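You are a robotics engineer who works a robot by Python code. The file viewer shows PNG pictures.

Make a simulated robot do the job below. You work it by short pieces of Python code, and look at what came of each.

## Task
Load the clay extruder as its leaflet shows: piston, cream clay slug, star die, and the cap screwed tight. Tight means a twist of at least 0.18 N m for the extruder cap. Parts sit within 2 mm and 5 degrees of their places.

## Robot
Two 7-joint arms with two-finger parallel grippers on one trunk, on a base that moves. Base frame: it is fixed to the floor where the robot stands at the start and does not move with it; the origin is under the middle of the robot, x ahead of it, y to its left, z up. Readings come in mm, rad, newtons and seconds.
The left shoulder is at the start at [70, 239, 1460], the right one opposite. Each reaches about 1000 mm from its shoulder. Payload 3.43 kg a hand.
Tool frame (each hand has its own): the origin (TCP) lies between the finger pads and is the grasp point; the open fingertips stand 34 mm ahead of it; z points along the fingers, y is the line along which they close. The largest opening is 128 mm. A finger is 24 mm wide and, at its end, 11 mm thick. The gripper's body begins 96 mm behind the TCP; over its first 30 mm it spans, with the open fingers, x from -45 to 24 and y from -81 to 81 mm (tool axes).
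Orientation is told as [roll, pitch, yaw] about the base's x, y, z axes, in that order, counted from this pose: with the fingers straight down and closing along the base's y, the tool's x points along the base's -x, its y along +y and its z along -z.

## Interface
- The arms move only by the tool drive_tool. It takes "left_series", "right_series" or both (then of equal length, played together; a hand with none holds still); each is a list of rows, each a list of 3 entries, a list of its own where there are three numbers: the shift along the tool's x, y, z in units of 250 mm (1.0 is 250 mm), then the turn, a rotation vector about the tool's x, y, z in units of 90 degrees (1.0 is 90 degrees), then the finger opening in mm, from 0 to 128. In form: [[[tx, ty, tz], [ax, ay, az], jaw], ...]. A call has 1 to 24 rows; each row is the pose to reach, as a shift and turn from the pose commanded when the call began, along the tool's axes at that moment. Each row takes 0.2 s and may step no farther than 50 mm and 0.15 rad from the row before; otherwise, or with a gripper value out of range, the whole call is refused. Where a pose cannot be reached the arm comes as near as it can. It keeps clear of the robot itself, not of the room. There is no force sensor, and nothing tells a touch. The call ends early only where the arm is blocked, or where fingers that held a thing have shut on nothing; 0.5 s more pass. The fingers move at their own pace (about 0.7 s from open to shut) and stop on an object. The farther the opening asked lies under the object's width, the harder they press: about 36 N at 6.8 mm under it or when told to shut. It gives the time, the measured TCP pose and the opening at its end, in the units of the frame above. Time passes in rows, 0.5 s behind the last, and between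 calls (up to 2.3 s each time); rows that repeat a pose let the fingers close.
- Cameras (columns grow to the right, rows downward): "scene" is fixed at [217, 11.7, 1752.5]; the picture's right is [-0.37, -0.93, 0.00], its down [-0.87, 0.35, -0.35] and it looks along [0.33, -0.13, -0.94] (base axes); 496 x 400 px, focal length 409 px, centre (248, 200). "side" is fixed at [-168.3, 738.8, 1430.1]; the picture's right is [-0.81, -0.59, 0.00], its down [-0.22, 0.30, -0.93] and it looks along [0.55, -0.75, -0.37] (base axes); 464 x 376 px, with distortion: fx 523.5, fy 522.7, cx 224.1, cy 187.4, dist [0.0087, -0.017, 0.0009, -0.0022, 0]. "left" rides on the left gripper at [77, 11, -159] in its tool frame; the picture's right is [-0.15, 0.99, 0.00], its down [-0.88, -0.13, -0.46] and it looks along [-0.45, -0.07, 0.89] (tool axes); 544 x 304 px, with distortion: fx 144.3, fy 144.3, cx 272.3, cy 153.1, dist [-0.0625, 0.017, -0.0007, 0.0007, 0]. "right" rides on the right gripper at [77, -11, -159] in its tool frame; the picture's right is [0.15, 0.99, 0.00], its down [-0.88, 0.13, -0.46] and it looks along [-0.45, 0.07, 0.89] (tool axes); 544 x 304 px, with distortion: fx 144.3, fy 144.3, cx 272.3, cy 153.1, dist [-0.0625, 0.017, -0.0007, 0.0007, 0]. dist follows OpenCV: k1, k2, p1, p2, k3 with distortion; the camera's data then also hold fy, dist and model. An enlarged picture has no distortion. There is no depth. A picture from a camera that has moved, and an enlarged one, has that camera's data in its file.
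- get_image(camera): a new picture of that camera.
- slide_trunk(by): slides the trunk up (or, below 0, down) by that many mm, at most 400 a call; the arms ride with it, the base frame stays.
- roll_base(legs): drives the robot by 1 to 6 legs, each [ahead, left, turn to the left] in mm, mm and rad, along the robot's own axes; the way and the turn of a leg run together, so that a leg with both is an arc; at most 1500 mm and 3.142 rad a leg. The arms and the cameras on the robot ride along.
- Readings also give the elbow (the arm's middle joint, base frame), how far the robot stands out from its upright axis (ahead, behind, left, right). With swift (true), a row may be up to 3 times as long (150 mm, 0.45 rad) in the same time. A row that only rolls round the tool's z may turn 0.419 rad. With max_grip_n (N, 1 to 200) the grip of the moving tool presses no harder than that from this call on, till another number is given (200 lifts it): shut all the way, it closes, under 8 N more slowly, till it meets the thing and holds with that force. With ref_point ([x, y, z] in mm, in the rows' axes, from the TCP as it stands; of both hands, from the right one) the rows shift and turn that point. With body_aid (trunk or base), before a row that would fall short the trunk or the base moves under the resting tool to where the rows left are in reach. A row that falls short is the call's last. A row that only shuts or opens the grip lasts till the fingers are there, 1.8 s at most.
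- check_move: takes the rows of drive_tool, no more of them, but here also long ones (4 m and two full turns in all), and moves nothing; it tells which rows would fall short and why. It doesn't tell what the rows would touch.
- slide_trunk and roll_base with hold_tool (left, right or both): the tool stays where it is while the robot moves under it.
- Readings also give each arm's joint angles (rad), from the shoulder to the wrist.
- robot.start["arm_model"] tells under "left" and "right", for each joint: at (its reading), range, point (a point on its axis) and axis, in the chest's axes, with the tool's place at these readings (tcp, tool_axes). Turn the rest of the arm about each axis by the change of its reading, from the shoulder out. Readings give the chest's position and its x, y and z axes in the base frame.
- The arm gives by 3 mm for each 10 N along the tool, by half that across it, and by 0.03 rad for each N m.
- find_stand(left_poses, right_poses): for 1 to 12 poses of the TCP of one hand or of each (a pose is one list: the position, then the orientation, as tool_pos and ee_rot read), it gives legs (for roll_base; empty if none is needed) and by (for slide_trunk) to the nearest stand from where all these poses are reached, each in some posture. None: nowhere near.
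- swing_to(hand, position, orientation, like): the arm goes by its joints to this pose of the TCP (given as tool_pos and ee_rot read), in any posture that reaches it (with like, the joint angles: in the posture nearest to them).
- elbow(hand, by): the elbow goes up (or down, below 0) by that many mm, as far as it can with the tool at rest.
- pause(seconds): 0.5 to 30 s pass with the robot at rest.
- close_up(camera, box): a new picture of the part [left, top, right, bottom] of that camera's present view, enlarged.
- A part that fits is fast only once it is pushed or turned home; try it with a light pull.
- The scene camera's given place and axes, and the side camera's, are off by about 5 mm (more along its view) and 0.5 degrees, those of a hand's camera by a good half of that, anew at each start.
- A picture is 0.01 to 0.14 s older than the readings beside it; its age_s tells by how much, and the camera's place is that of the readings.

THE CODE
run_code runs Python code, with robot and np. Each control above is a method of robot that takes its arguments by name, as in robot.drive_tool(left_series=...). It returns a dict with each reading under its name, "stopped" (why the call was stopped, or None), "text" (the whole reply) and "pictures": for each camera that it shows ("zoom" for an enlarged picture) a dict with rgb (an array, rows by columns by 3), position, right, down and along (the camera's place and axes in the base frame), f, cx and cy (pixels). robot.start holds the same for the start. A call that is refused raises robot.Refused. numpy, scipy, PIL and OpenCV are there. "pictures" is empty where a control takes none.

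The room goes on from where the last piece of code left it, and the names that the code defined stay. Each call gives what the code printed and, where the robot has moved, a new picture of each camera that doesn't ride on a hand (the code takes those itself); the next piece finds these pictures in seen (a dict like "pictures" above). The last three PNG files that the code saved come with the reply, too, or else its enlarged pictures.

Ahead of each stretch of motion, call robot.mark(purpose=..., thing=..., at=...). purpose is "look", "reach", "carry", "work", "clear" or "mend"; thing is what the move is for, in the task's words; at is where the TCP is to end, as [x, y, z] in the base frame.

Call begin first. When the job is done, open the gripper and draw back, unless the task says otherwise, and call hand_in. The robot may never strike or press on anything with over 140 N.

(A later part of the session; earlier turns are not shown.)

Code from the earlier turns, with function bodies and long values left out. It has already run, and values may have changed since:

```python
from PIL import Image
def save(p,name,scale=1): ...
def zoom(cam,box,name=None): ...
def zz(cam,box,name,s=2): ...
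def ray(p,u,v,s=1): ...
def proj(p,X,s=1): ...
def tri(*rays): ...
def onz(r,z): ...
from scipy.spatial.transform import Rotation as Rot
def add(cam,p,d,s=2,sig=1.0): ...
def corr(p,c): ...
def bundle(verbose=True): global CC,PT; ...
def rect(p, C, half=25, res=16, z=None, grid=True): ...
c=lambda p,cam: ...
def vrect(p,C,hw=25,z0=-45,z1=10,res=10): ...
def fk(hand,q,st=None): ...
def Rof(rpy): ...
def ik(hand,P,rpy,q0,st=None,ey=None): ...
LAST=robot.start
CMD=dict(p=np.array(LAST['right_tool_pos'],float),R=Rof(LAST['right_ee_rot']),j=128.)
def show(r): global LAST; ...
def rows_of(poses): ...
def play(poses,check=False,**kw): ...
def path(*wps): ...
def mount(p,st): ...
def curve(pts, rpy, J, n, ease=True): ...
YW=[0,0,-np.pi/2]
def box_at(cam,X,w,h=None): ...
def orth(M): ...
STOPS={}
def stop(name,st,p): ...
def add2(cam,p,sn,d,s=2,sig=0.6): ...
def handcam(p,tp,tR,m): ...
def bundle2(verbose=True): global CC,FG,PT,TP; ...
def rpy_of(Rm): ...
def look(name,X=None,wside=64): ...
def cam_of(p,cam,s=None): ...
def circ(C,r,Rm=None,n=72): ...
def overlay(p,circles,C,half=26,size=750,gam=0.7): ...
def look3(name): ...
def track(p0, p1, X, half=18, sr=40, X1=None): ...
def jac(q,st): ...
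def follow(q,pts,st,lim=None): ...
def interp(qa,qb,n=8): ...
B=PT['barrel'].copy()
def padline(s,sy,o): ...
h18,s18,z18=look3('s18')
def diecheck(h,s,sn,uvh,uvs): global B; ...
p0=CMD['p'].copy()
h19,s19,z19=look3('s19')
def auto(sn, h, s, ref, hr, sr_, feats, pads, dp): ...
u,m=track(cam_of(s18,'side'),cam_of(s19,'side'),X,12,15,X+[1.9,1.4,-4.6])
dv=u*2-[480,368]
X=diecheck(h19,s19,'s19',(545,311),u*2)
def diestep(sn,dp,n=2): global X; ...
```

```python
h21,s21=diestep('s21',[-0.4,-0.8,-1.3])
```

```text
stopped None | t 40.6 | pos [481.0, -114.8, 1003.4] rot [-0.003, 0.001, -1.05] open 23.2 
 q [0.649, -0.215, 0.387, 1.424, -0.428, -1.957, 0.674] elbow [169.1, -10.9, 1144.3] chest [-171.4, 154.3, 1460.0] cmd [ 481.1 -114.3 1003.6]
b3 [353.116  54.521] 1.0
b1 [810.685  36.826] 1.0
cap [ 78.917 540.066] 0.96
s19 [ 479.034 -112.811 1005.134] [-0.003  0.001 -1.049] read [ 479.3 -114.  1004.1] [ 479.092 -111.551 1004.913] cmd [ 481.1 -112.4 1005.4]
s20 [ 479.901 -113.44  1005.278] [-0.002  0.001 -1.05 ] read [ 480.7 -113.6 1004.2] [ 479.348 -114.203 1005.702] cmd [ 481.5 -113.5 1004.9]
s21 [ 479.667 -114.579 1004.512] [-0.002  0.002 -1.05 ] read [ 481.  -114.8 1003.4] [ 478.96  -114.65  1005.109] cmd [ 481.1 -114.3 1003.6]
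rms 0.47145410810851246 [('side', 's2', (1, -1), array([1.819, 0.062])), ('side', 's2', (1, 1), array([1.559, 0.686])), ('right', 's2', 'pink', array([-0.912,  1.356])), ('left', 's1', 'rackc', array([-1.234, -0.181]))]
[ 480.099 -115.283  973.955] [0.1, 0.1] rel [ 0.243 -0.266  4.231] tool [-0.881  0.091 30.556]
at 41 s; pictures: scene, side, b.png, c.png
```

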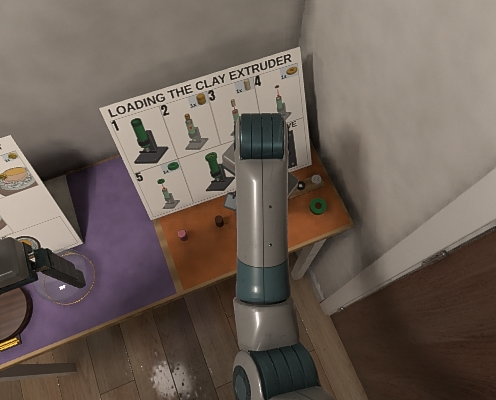

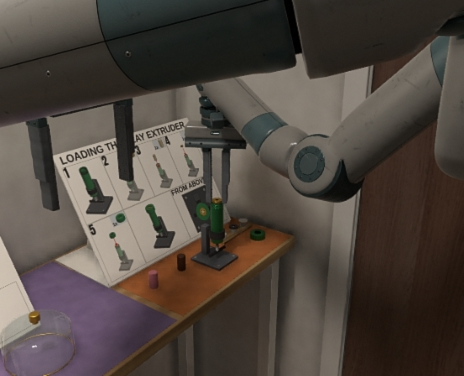

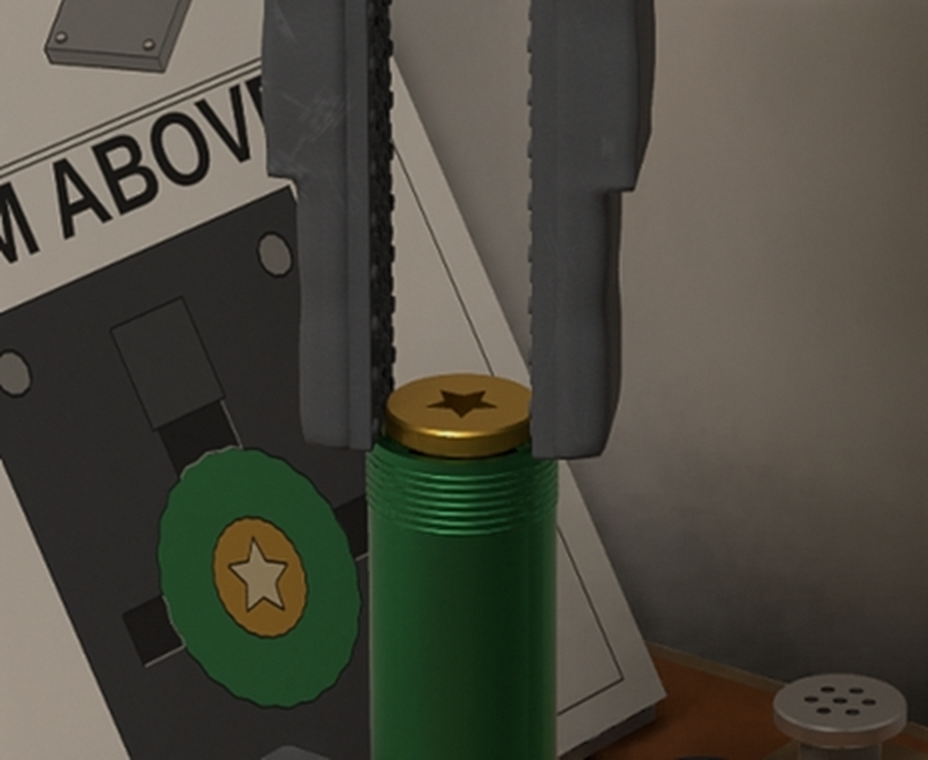

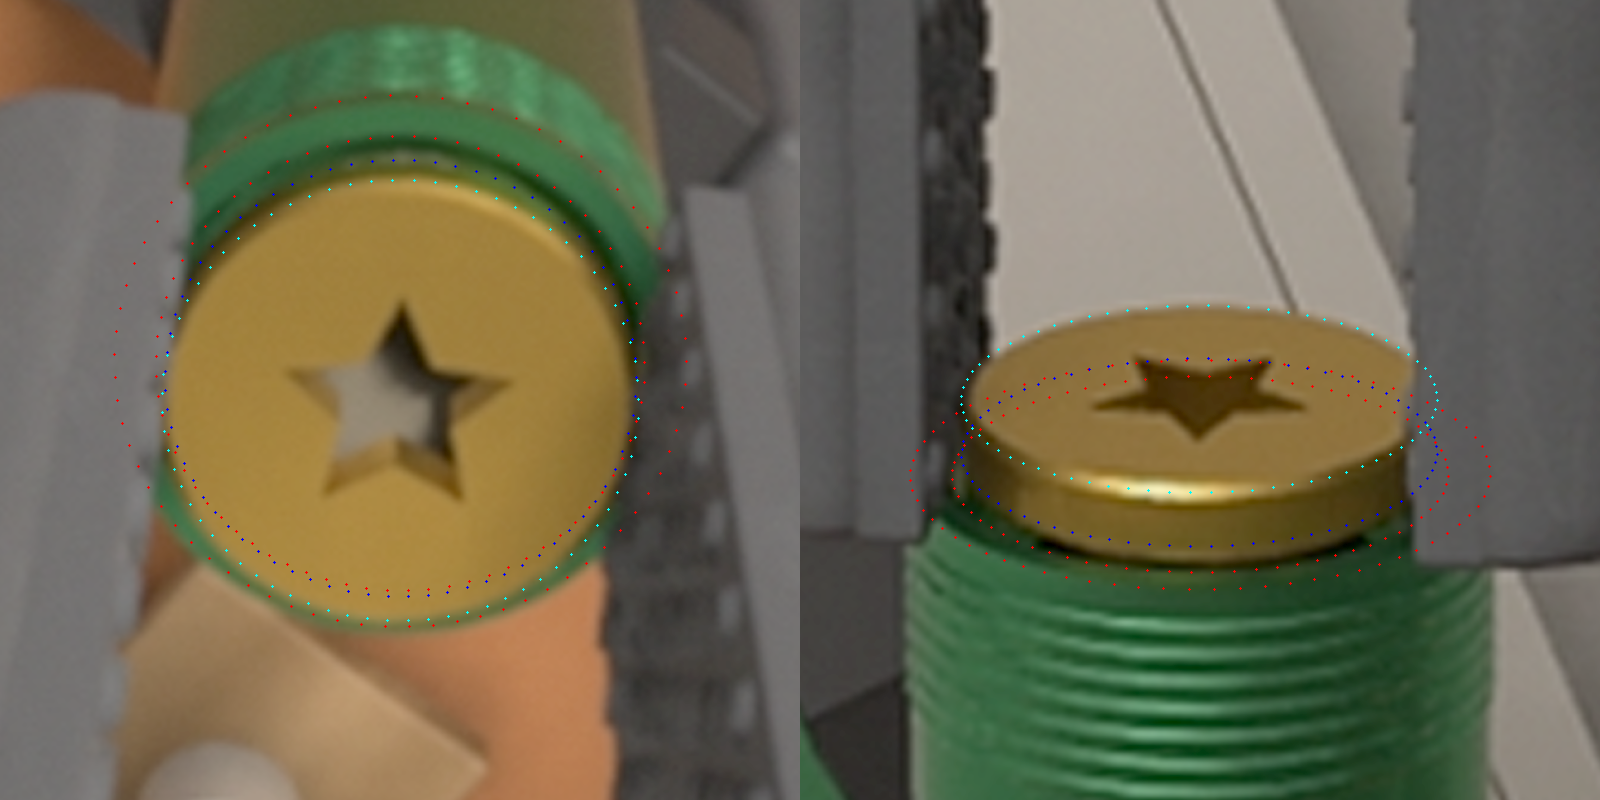

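```python
robot.mark(purpose='clear',thing='star die',at=list(map(float,CMD['p'])))
r=play(path((CMD['p'],None,33,1)))
h22,s22,z22=look3('s22');save(h22,'a.png',2);save(s22,'b.png',2)
auto('s22',h22,s22,'s18',h18,s18,['b3','b1'],[],CMD['p']-STOPS['s18']['cmd'][0])
```

```text
stopped None | t 41.1 | pos [481.4, -116.1, 1001.8] rot [-0.004, 0.003, -1.05] open 32.9 
 q [0.651, -0.215, 0.389, 1.419, -0.428, -1.953, 0.674] elbow [172.9, -11.9, 1144.5] chest [-171.2, 154.2, 1460.0] cmd [ 481.1 -114.3 1003.6]
b3 [351.08   52.033] 0.99
b1 [810.667  34.847] 0.99
at 41 s; pictures: scene, side, a.png, b.png
```

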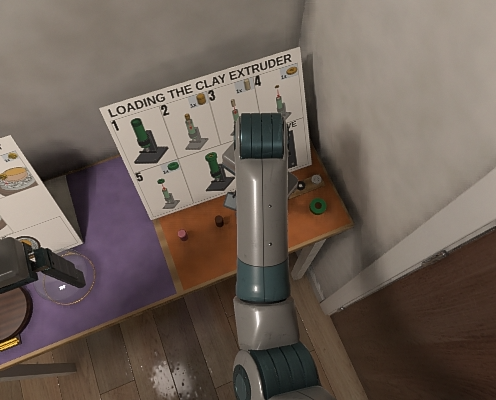

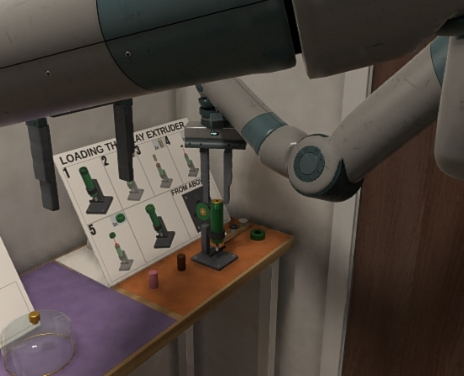

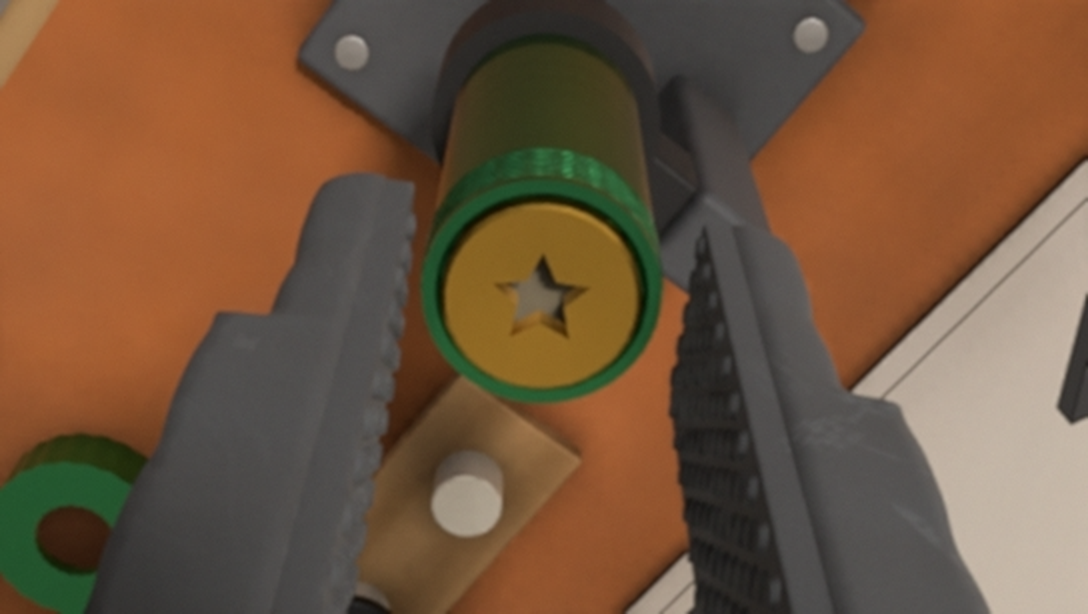

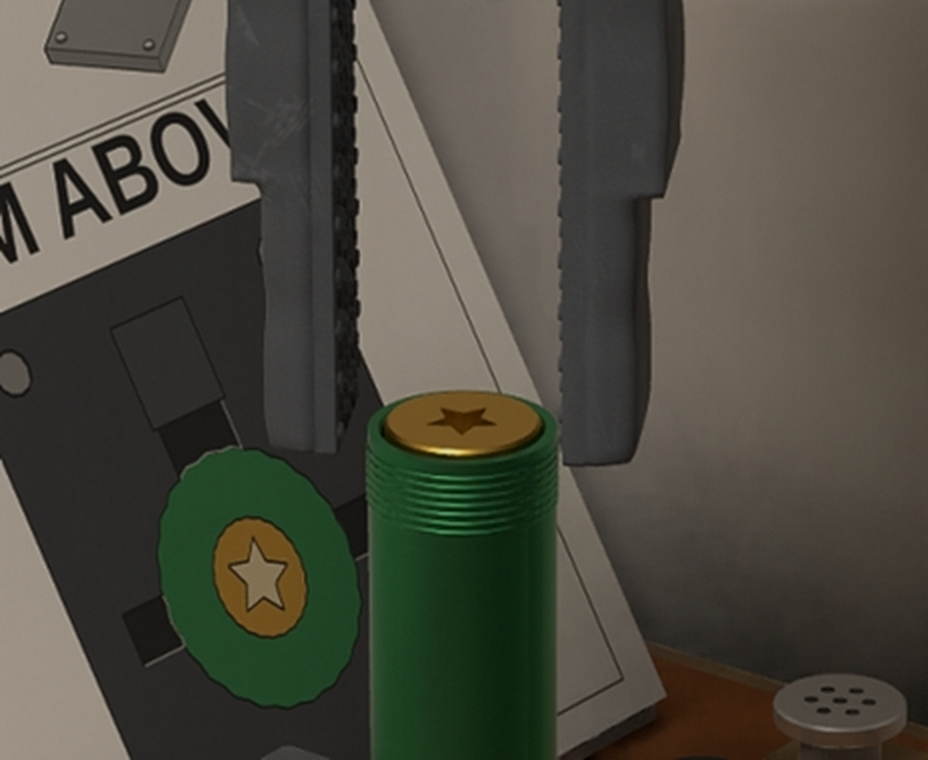

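```python
add2('side',s22,'s22',{(1,1):(337,453),(1,-1):(564,464)},sig=1)
bundle2(False)
X=diecheck(h22,s22,'s22',(541,300),(462,419))
K=PT['cap'].copy();print(K);p0=CMD['p'].copy()
robot.mark(purpose='reach',thing='cap',at=[K[0],K[1],857])
first=[(p0+[0,-1,12],CMD['R'],60)]
save_cmd=dict(CMD);CMD['p']=first[0][0]
pl=curve([p0+[0,-50,20],[K[0],K[1]+1,1000],[K[0],K[1]+1,877]],YW,60,8)
turn=curve([p0+[0,-50,20]],YW,60,4)
pl=first+[(p,turn[min(i,3)][1],j) for i,(p,_,j) in enumerate(pl)];CMD.update(save_cmd)
print(np.array([p for p,_,_ in pl]));play(pl,check=True)
r=play(pl);print(r['stands out'])
h23,s23=look('s23',K+[0,0,5],56)
```

```text
s20 [ 479.9   -113.468 1005.259] [-0.002  0.001 -1.05 ] read [ 480.7 -113.6 1004.2] [ 479.348 -114.203 1005.702] cmd [ 481.5 -113.5 1004.9]
s21 [ 479.666 -114.607 1004.494] [-0.002  0.002 -1.05 ] read [ 481.  -114.8 1003.4] [ 478.96  -114.65  1005.109] cmd [ 481.1 -114.3 1003.6]
s22 [ 480.584 -115.102 1003.398] [-0.004  0.003 -1.05 ] read [ 481.4 -116.1 1001.8] [ 479.658 -114.928 1004.505] cmd [ 481.1 -114.3 1003.6]
rms 0.468755624890261 [('side', 's2', (1, -1), array([1.837, 0.064])), ('side', 's2', (1, 1), array([1.556, 0.672])), ('right', 's2', 'pink', array([-0.917,  1.357])), ('left', 's1', 'rackc', array([-1.236, -0.18 ]))]
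[ 480.168 -115.577  971.011] [0.11, 0.11] rel [ 0.313 -0.534  1.309] tool [-0.301 -0.481 32.389]
[ 468.62  -269.623  833.488]
[[ 481.1   -115.3   1015.6  ]
 [ 480.598 -135.182 1016.996]
 [ 478.913 -163.247 1013.979]
 [ 476.27  -195.309 1003.559]
 [ 473.306 -225.921  983.81 ]
 [ 470.829 -249.215  955.784]
 [ 469.34  -262.45   924.725]
 [ 468.735 -267.651  896.931]
 [ 468.62  -268.623  877.   ]]
9 every row is in reach
stopped None | t 43.5 | pos [469.9, -269.9, 876.3] rot [0.004, 0.001, -1.568] open 59.9 
 q [0.658, -0.023, 0.668, 1.063, -0.4, -1.59, 1.002] elbow [173.5, -97.5, 1138.0] chest [-171.4, 153.6, 1460.1] cmd [ 468.62  -268.623  877.   ]
[716.0, 299.0, 504.0, 471.0]
at 44 s; pictures: scene, side, c.png, a.png, b.png
```

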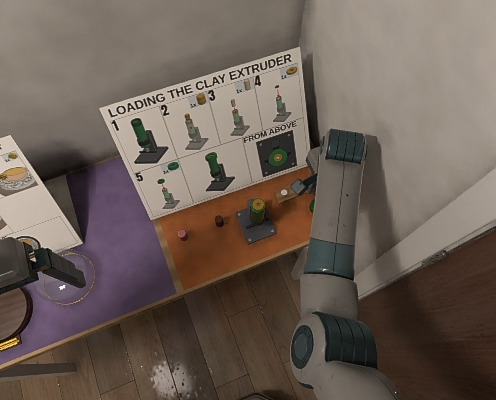

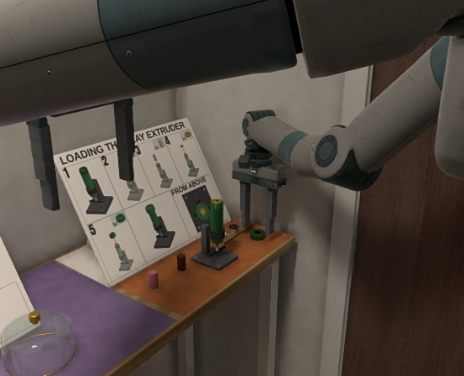

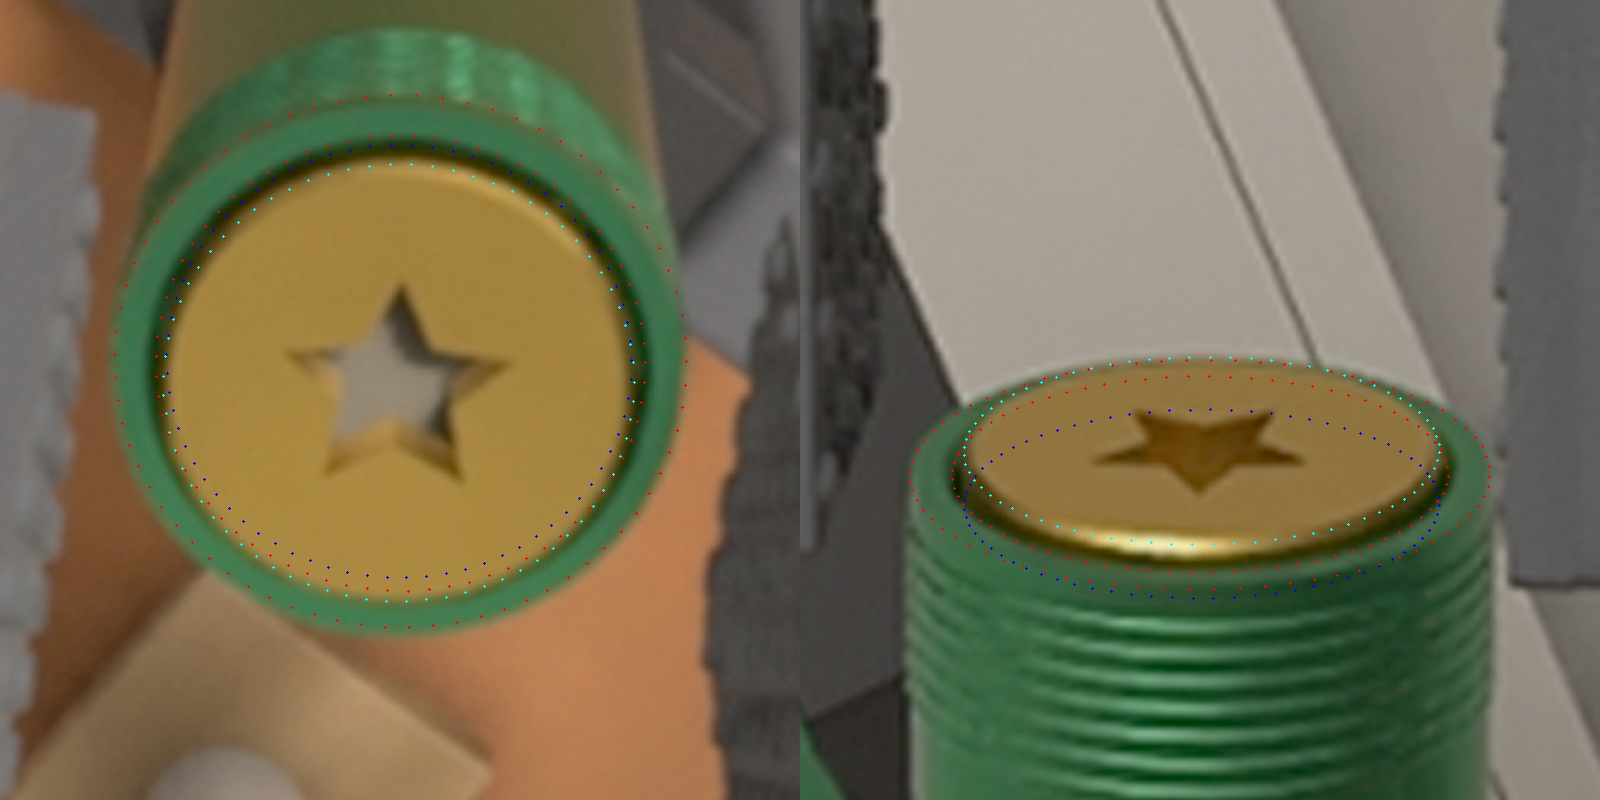

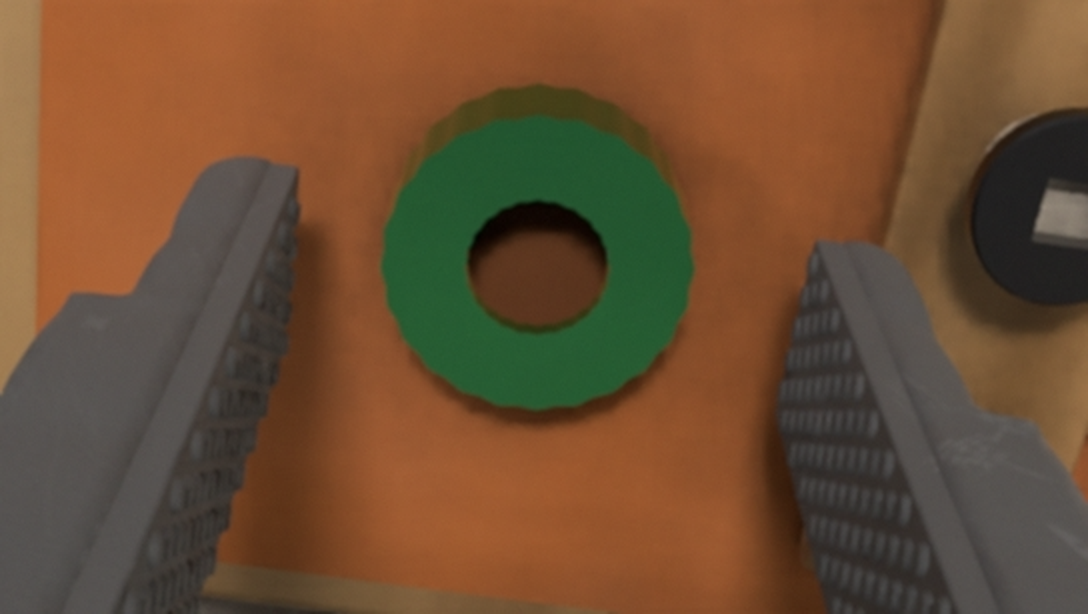

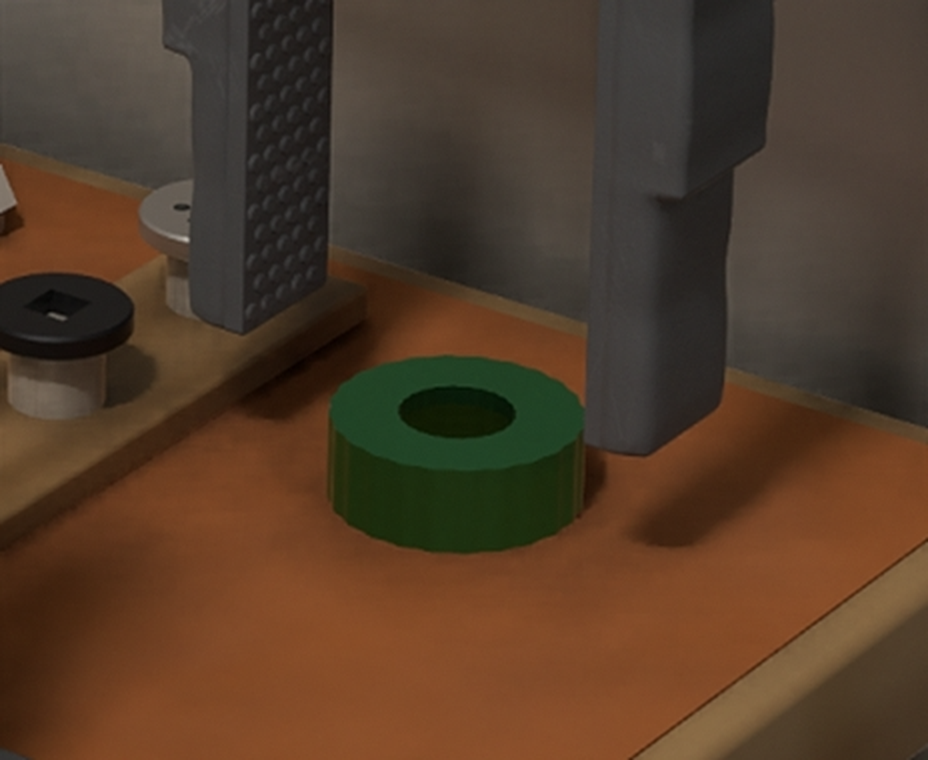

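```python
add2('right',h23,'s23',{'cap':(538,268)})
add2('side',s23,'s23',{(1,1):(244,335),(-1,1):(328,280),(1,-1):(587,444)},sig=1)
add2('side',s23,'s23',{'cap':(457,411)})
bundle2(False);K=PT['cap'].copy()
d=K-(TP['s23'][0]+TP['s23'][1]@[0,0,23.3]);print(K,d)
assert np.abs(d[:2]).max()<4
T=CMD['p']+d*[.8,.8,1]
r=play(path((T,None,51,2),(T,None,0,1)),max_grip_n=20)
h24,s24=look('s24',K+[0,0,5],56)
```

```text
s21 [ 479.66  -114.638 1004.538] [-0.002  0.002 -1.05 ] read [ 481.  -114.8 1003.4] [ 478.96  -114.65  1005.109] cmd [ 481.1 -114.3 1003.6]
s22 [ 480.58  -115.136 1003.439] [-0.004  0.003 -1.05 ] read [ 481.4 -116.1 1001.8] [ 479.658 -114.928 1004.505] cmd [ 481.1 -114.3 1003.6]
s23 [ 469.29  -269.552  876.068] [ 0.004  0.    -1.568] read [ 469.9 -269.9  876.3] [ 468.384 -270.246  877.179] cmd [ 468.62  -268.623  877.   ]
rms 0.4720573752124969 [('side', 's2', (1, -1), array([1.866, 0.119])), ('side', 's2', (1, 1), array([1.544, 0.735])), ('right', 's2', 'pink', array([-0.967,  1.389])), ('side', 's2', (-1, 1), array([ 0.641, -1.342]))]
[ 468.509 -269.58   833.677] [ -0.871  -0.035 -19.091]
stopped None | t 45.6 | pos [468.1, -269.0, 854.8] rot [-0.001, 0.002, -1.567] open 38.0 
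 q [0.653, -0.012, 0.672, 1.005, -0.393, -1.538, 1.014] elbow [170.7, -104.5, 1134.6] chest [-171.4, 153.5, 1460.0] cmd [ 467.923 -268.651  857.909]
at 46 s; pictures: scene, side, a.png, b.png
```

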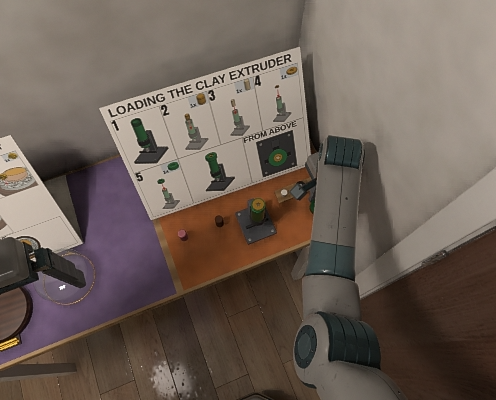

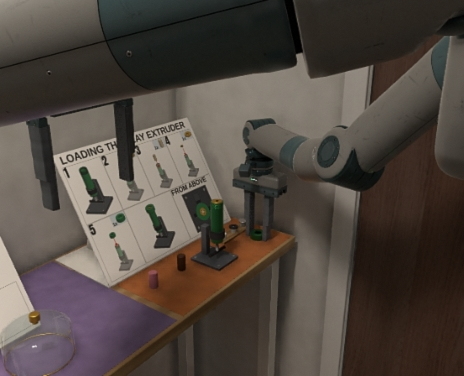

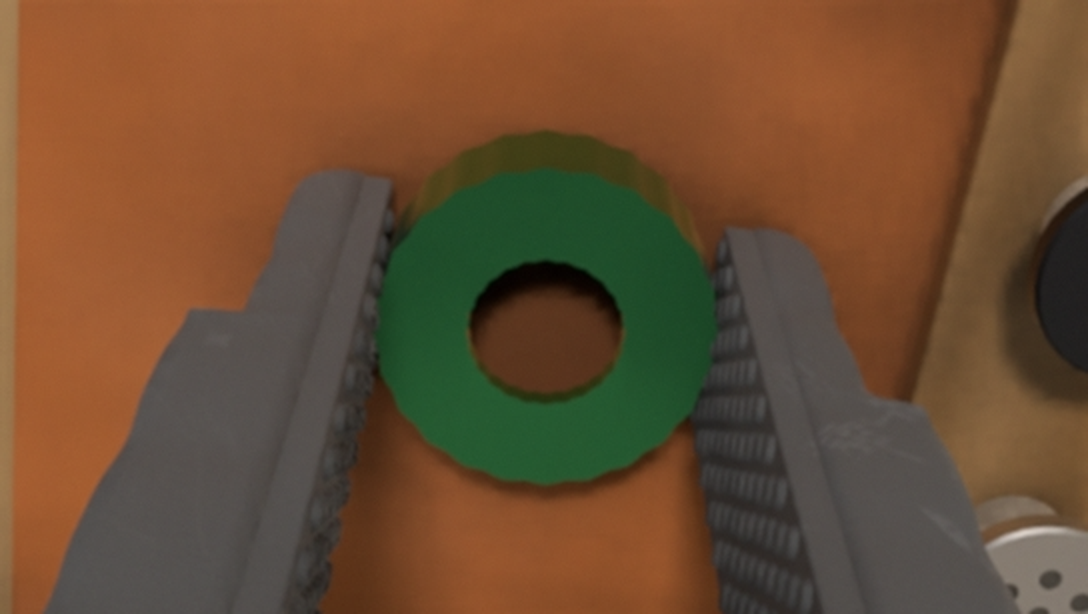

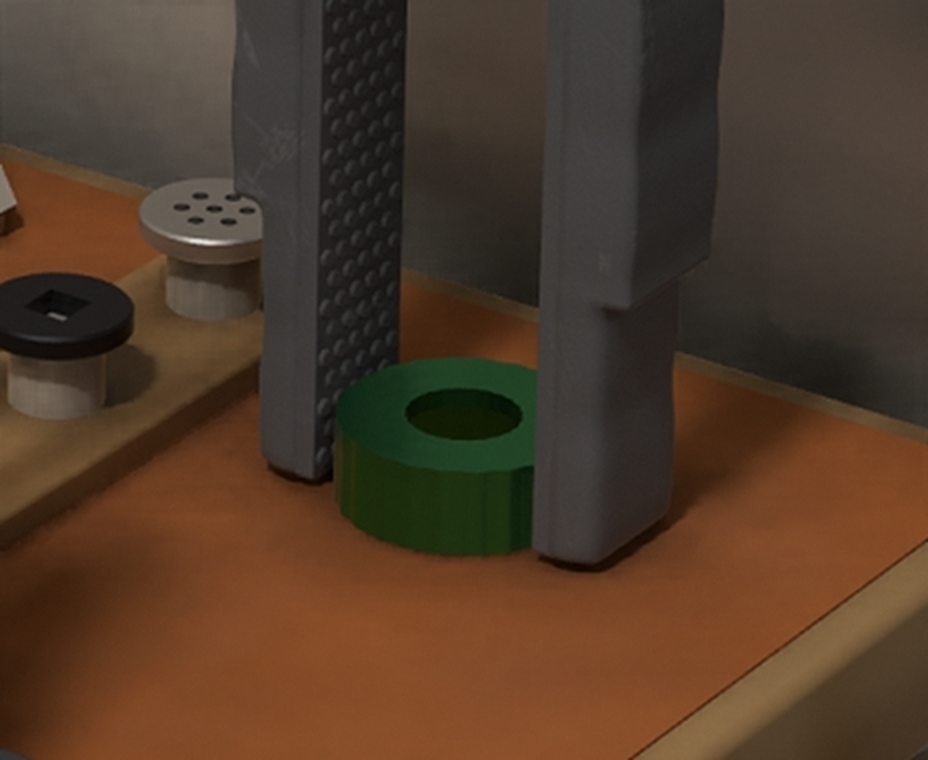

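```python
STOPS.pop('s24',None)
def rows_of(poses):
    out=[];prev=np.zeros(3)
    for p,Rm,j in poses:
        rv=Rot.from_matrix(CMD['R'].T@Rm).as_rotvec();a=np.linalg.norm(rv)
        if a>1e-6:
            rv=min([rv,rv*(1-2*np.pi/a),rv*(1+2*np.pi/a)],key=lambda v:np.linalg.norm(v-prev))
        prev=rv;out.append([list(map(float,CMD['R'].T@(p-CMD['p'])/250)),list(map(float,rv/(np.pi/2))),float(j)])
    return out
p0=CMD['p'].copy();Bc=[481.0,-114.6];n=15
pl=curve([[p0[0],p0[1]+5,905],[472,-205,930],[474,-190,1050],[Bc[0],Bc[1]-10,1028],[Bc[0],Bc[1],1013.5]],None,None,n)
w=np.array([0,0,0,.5,.9,1,1,1,1,1,1,1,1,.8,.4]);yaw=np.radians(-90+225*np.cumsum(w)/w.sum())
pl=[(p,Rof([0,0,y]),j) for (p,_,j),y in zip(pl,yaw)]
for (p,_,_),y in zip(pl,yaw): print(p,round(np.hypot(*(p-B)[:2])),round(np.degrees(y)))
print(np.diff(yaw).max());play(pl,check=True)
```

```text
[ 467.988 -266.765  867.35 ] 152 -90
[ 468.237 -262.289  878.948] 148 -90
[ 468.688 -255.289  891.999] 141 -90
[ 469.309 -246.461  906.235] 132 -79
[ 470.063 -236.467  921.516] 122 -60
[ 470.924 -225.738  937.601] 111 -39
[ 471.88  -214.482  954.107] 100 -18
[ 472.931 -202.739  970.529] 88 3
[ 474.082 -190.422  986.243] 76 25
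[ 475.344 -177.361 1000.458] 62 46
[ 476.718 -163.388 1012.122] 48 67
[ 478.168 -148.62  1019.812] 34 88
[ 479.543 -134.133 1022.141] 19 110
[ 480.572 -122.137 1019.329] 7 127
[ 481.  -114.6 1013.5] 1 135
0.3704708317912495
15 every row is in reach
at 46 s; pictures: scene, side
```

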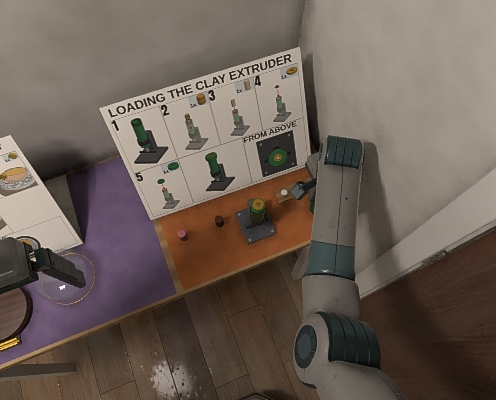

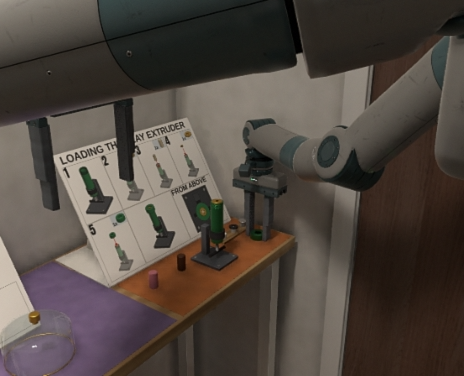

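```python
st=LAST;FO=np.array([-4.6,0.6,3.6]);print(fk('right',np.array(st['right_joint angles']),st)[0]-np.array(st['right_tool_pos']))
lift=curve([[p0[0],p0[1]+3,930],[474,-190,1016]],None,None,6)
o=follow(st['right_joint angles'],[p0]+[p for p,_,_ in lift],st);qa=o[-1][0];print(o[-1])
play(lift,check=True)
qb,e,el=ik('right',np.array([480,-115,1015])+FO,[0,0,np.radians(132)],np.array([.68,-.28,.48,1.44,-.53,-1.95,-2.75]),st);print(qb,e,el);interp(qa,qb,8)
```

```text
[-4.426 -0.333  4.651]
(array([ 0.709, -0.179,  0.565,  1.43 , -0.517, -1.944,  0.998]), array([ 187.693,  -29.919, 1156.066]))
6 every row is in reach
[ 0.687 -0.272  0.473  1.439 -0.535 -1.948 -2.756] 9.425812839250102e-06 [ 177.346   11.691 1156.74 ]
   [ 474.352 -191.282 1013.942] [  0.278   0.068 -89.809] tip [ 474.517 -191.24   979.941] elbow [ 187.693  -29.919 1156.066]
   [ 475.381 -181.805 1013.772] [  0.211  -0.054 -62.078] tip [ 475.506 -181.773  979.771] elbow [ 186.547  -24.686 1155.97 ]
   [ 476.314 -172.303 1013.687] [  0.116  -0.106 -34.347] tip [ 476.405 -172.281  979.685] elbow [ 185.357  -19.46  1155.925]
   [ 477.152 -162.783 1013.686] [ 0.035 -0.102 -6.618] tip [ 477.214 -162.768  979.685] elbow [ 184.126  -14.242 1155.931]
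   [ 477.896 -153.247 1013.772] [-0.012 -0.066 21.109] tip [ 477.935 -153.239  979.77 ] elbow [ 182.852   -9.034 1155.988]
   [ 478.549 -143.7   1013.945] [-0.024 -0.027 48.834] tip [ 478.571 -143.696  979.944] elbow [ 181.537   -3.836 1156.098]
   [ 479.116 -134.143 1014.207] [-0.015 -0.003 76.558] tip [ 479.125 -134.142  980.205] elbow [ 180.18     1.352 1156.259]
   [ 479.599 -124.577 1014.558] [ -0.002   0.002 104.28 ] tip [ 479.601 -124.577  980.557] elbow [ 178.783    6.528 1156.473]
   [ 480. -115. 1015.] [ -0.   0. 132.] tip [ 480.    -114.999  980.999] elbow [ 177.346   11.691 1156.74 ]
at 46 s; pictures: scene, side
```

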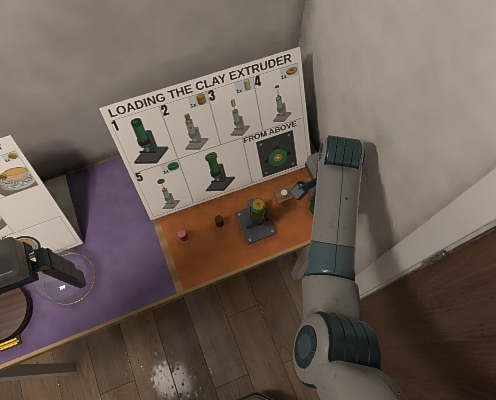

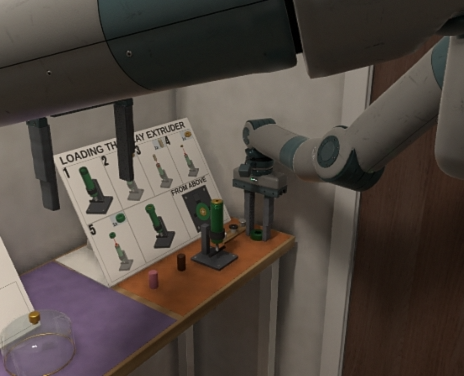

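```python
robot.mark(purpose='carry',thing='cap',at=[B[0],B[1],999])
r=play(curve([[p0[0],p0[1]+3,930],[474,-190,1019]],None,None,6))
assert r['stopped'] is None and r['right_opening']>35 and r['right_tool_pos'][2]>1014
Y2=[0,0,float(np.radians(132))]
r=robot.swing_to(hand='right',position=[480.,-115.,1016.],orientation=Y2,like=list(map(float,qb)))
CMD.update(p=np.array([480.,-115.,1016.]),R=Rof(Y2));show(r);print(r['stands out'])
h25,s25,z25=look3('s25');save(h25,'a.png',2);save(s25,'b.png',2)
```

```text
stopped None | t 47.3 | pos [475.7, -189.5, 1022.2] rot [-0.001, 0.0, -1.567] open 38.0 
 q [0.717, -0.182, 0.564, 1.44, -0.524, -1.96, 0.995] elbow [189.1, -30.9, 1158.3] chest [-171.3, 154.1, 1460.0] cmd [ 474. -190. 1019.]
stopped None | t 52.8 | pos [480.7, -116.7, 1015.8] rot [0.004, -0.001, 2.3] open 38.0 
 q [0.67, -0.237, 0.419, 1.443, -0.476, -1.97, -2.712] elbow [175.5, -1.7, 1148.9] chest [-171.3, 154.3, 1460.0] cmd [ 480. -115. 1016.]
[744.0, 299.0, 505.0, 335.0]
at 53 s; pictures: scene, side, a.png, b.png
```

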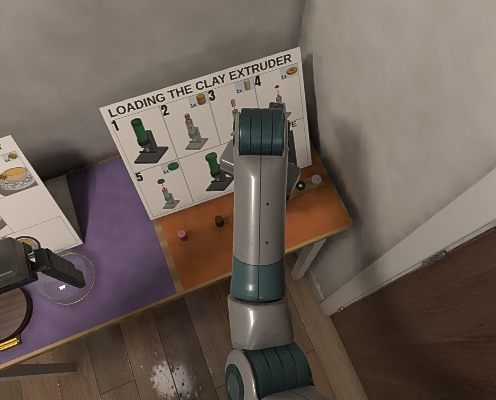

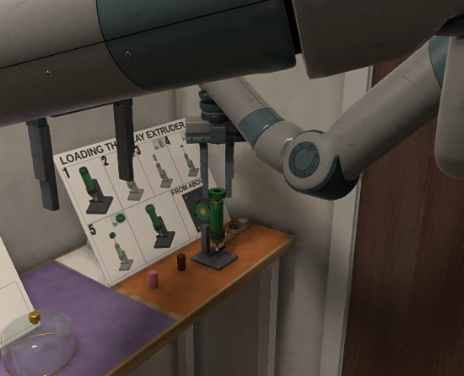

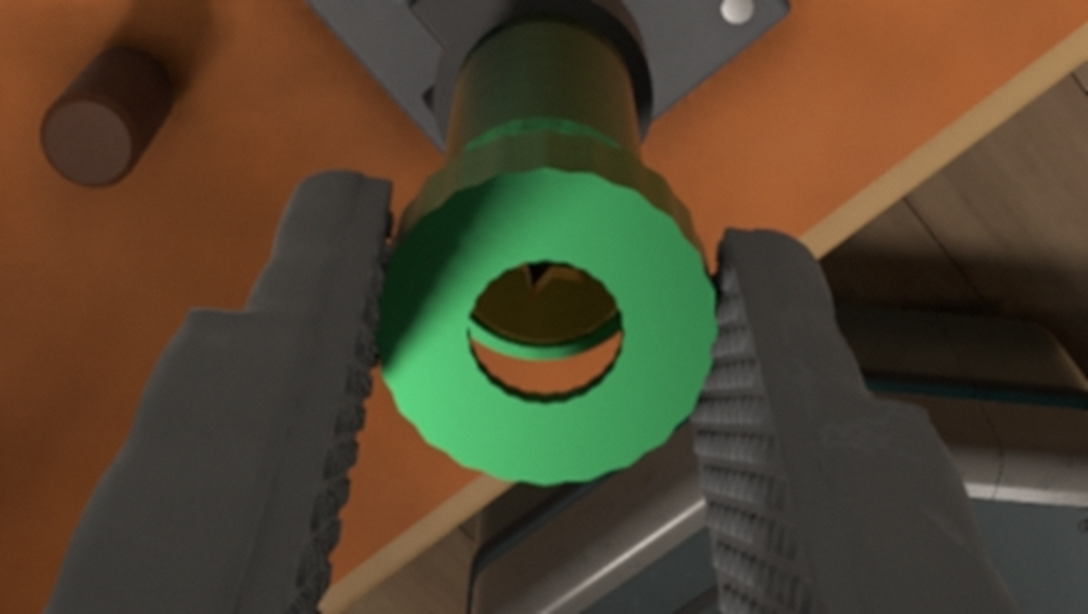

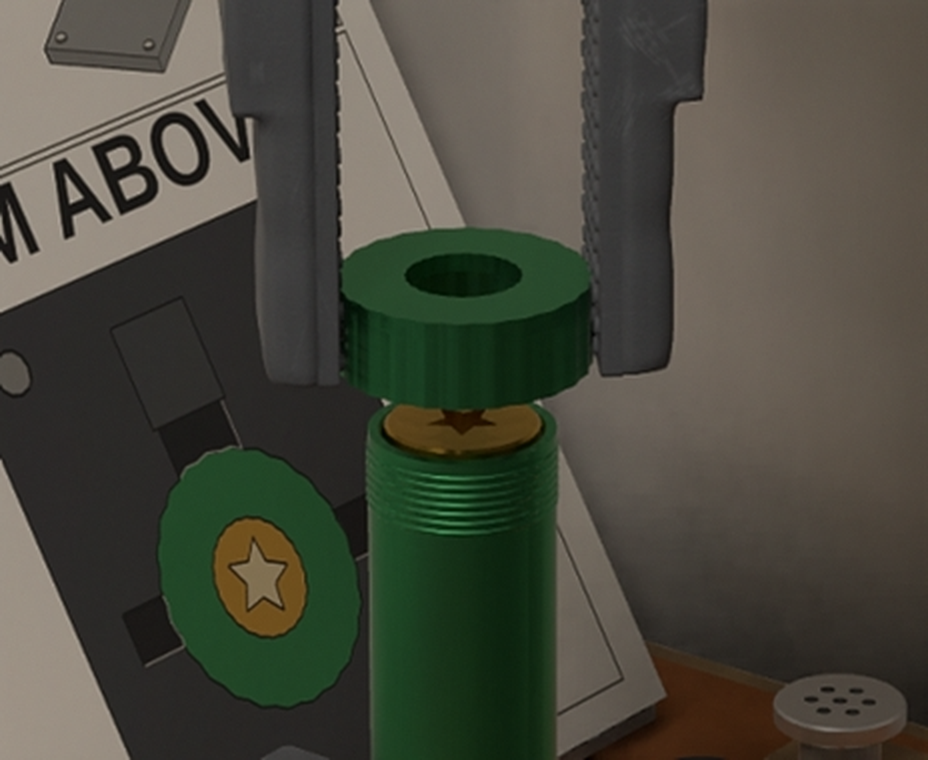

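```python
add2('right',h25,'s25',{'b3':(737,9),'brown':(86,143)})
add2('side',s25,'s25',{(-1,-1):(339,386),(-1,1):(602,377)},sig=1)
bundle2(False)
def capcheck(h,s,sn,uvh,uvs):
    global B
    V=[cam_of(h,'right',sn),cam_of(s,'side')];B=PT['barrel'].copy()
    X,e=tri(ray(V[0],*uvh,2),ray(V[1],*uvs,2));print(X,e,'rel',X-B,'tool',TP[sn][1].T@(X-TP[sn][0]))
    cs=[(circ(B,14.6),(255,0,0)),(circ(B-[0,0,12.5],14.7),(255,0,255)),(circ(X,19.5),(0,255,255)),(circ(X,8.9),(0,255,255)),(circ(X-[0,0,14],19.5),(255,255,0))]
    Image.fromarray(np.hstack([overlay(p,cs,B+[0,0,8],30,800) for p in V])).save('c.png');return X
X=capcheck(h25,s25,'s25',(546,335),(464,275))
```

```text
s22 [ 480.582 -115.13  1003.442] [-0.004  0.003 -1.05 ] read [ 481.4 -116.1 1001.8] [ 479.658 -114.928 1004.505] cmd [ 481.1 -114.3 1003.6]
s23 [ 469.347 -269.533  876.051] [ 0.004  0.    -1.568] read [ 469.9 -269.9  876.3] [ 468.384 -270.246  877.179] cmd [ 468.62  -268.623  877.   ]
s25 [ 480.145 -115.907 1016.022] [ 0.005 -0.002  2.3  ] read [ 480.7 -116.7 1015.8] [ 480.036 -114.98  1016.44 ] cmd [ 480. -115. 1016.]
rms 0.4712041614074652 [('side', 's2', (1, -1), array([1.833, 0.096])), ('side', 's2', (1, 1), array([1.52 , 0.723])), ('right', 's2', 'pink', array([-0.929,  1.399])), ('side', 's2', (-1, 1), array([ 0.589, -1.333]))]
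[ 480.119 -116.043  994.716] [0.01, 0.01] rel [ 0.295 -1.035 24.963] tool [ 0.136  0.01  21.307]
at 53 s; pictures: c.png
```

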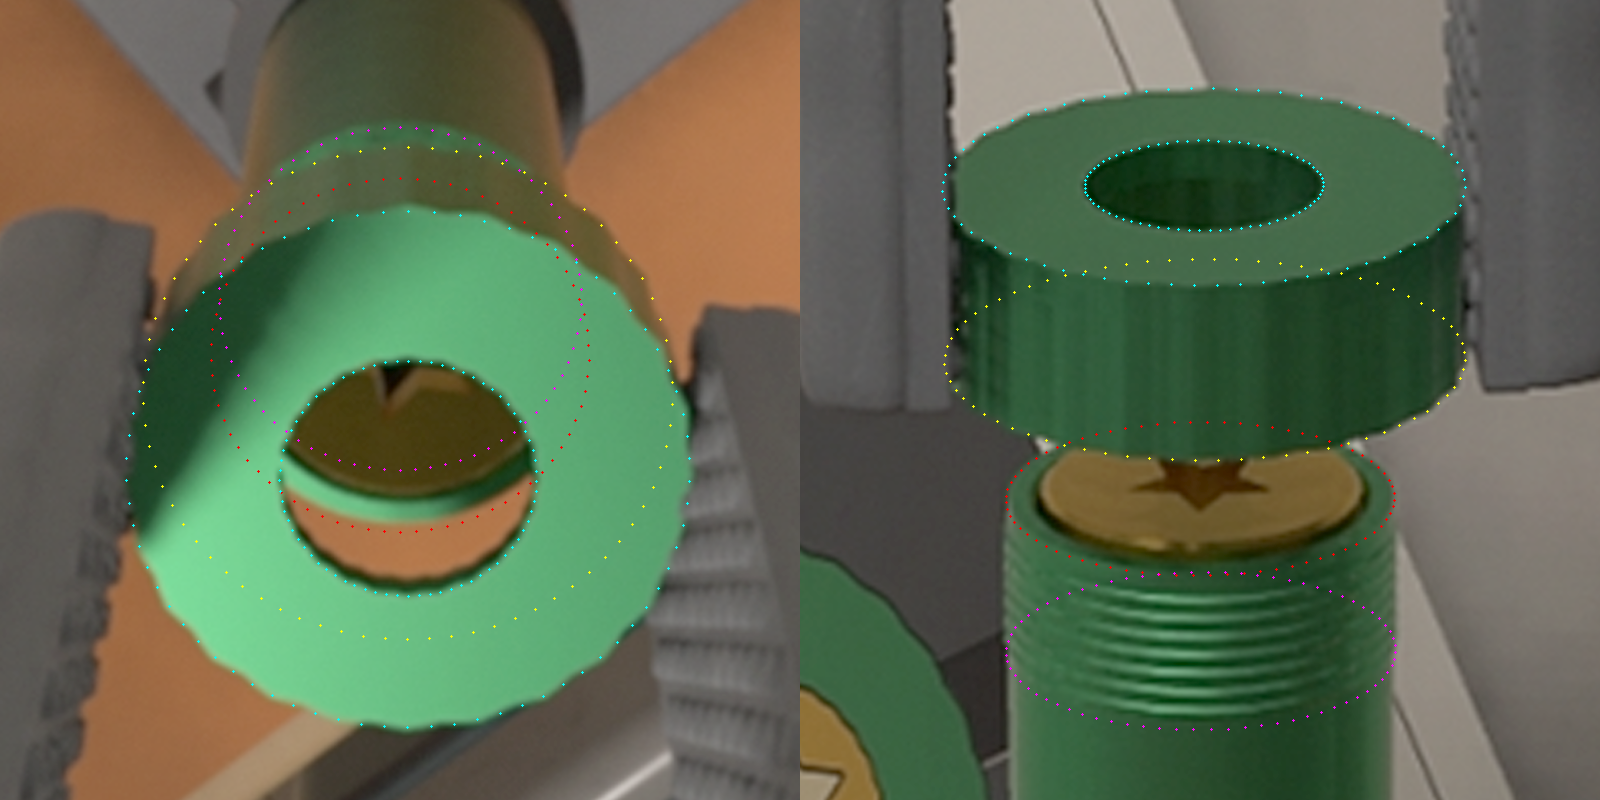

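```python
H=cam_of(h25,'right','s25');k=800/(2*30*H['f']/np.linalg.norm(B+[0,0,8]-H['position']))
add2('right',h25,'s25',{'barrel':proj(H,B)[0]+[0,-13/k]},s=1,sig=.4)
bundle2(False);X=capcheck(h25,s25,'s25',(546,335),(464,275))
d=(B-X)*.7;p0=CMD['p'].copy()
r=play(path((p0+[d[0],d[1],-8],None,None,1),(p0+[d[0],d[1],-15.5],None,None,2)))
h26,s26,z26=look3('s26');save(h26,'a.png',2);save(s26,'b.png',2)
```

```text
s22 [ 480.597 -115.177 1003.419] [-0.004  0.003 -1.05 ] read [ 481.4 -116.1 1001.8] [ 479.658 -114.928 1004.505] cmd [ 481.1 -114.3 1003.6]
s23 [ 469.289 -269.436  876.037] [ 0.004  0.    -1.568] read [ 469.9 -269.9  876.3] [ 468.384 -270.246  877.179] cmd [ 468.62  -268.623  877.   ]
s25 [ 479.719 -115.561 1016.264] [ 0.004 -0.001  2.3  ] read [ 480.7 -116.7 1015.8] [ 480.036 -114.98  1016.44 ] cmd [ 480. -115. 1016.]
rms 0.4806755691135148 [('side', 's2', (1, -1), array([1.938, 0.106])), ('side', 's2', (1, 1), array([1.599, 0.723])), ('right', 's2', 'pink', array([-0.952,  1.309])), ('side', 's2', (-1, 1), array([ 0.495, -1.257]))]
[ 479.7   -115.627  994.929] [0.07, 0.07] rel [-0.311 -0.418 25.436] tool [ 0.064 -0.037 21.335]
stopped None | t 53.8 | pos [479.6, -114.8, 1000.9] rot [0.004, 0.001, 2.3] open 38.0 
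 q [0.656, -0.236, 0.421, 1.422, -0.466, -1.939, -2.702] elbow [170.1, -2.5, 1144.9] chest [-171.3, 154.2, 1460.0] cmd [ 480.218 -114.708 1000.5  ]
at 54 s; pictures: scene, side, c.png, a.png, b.png
```

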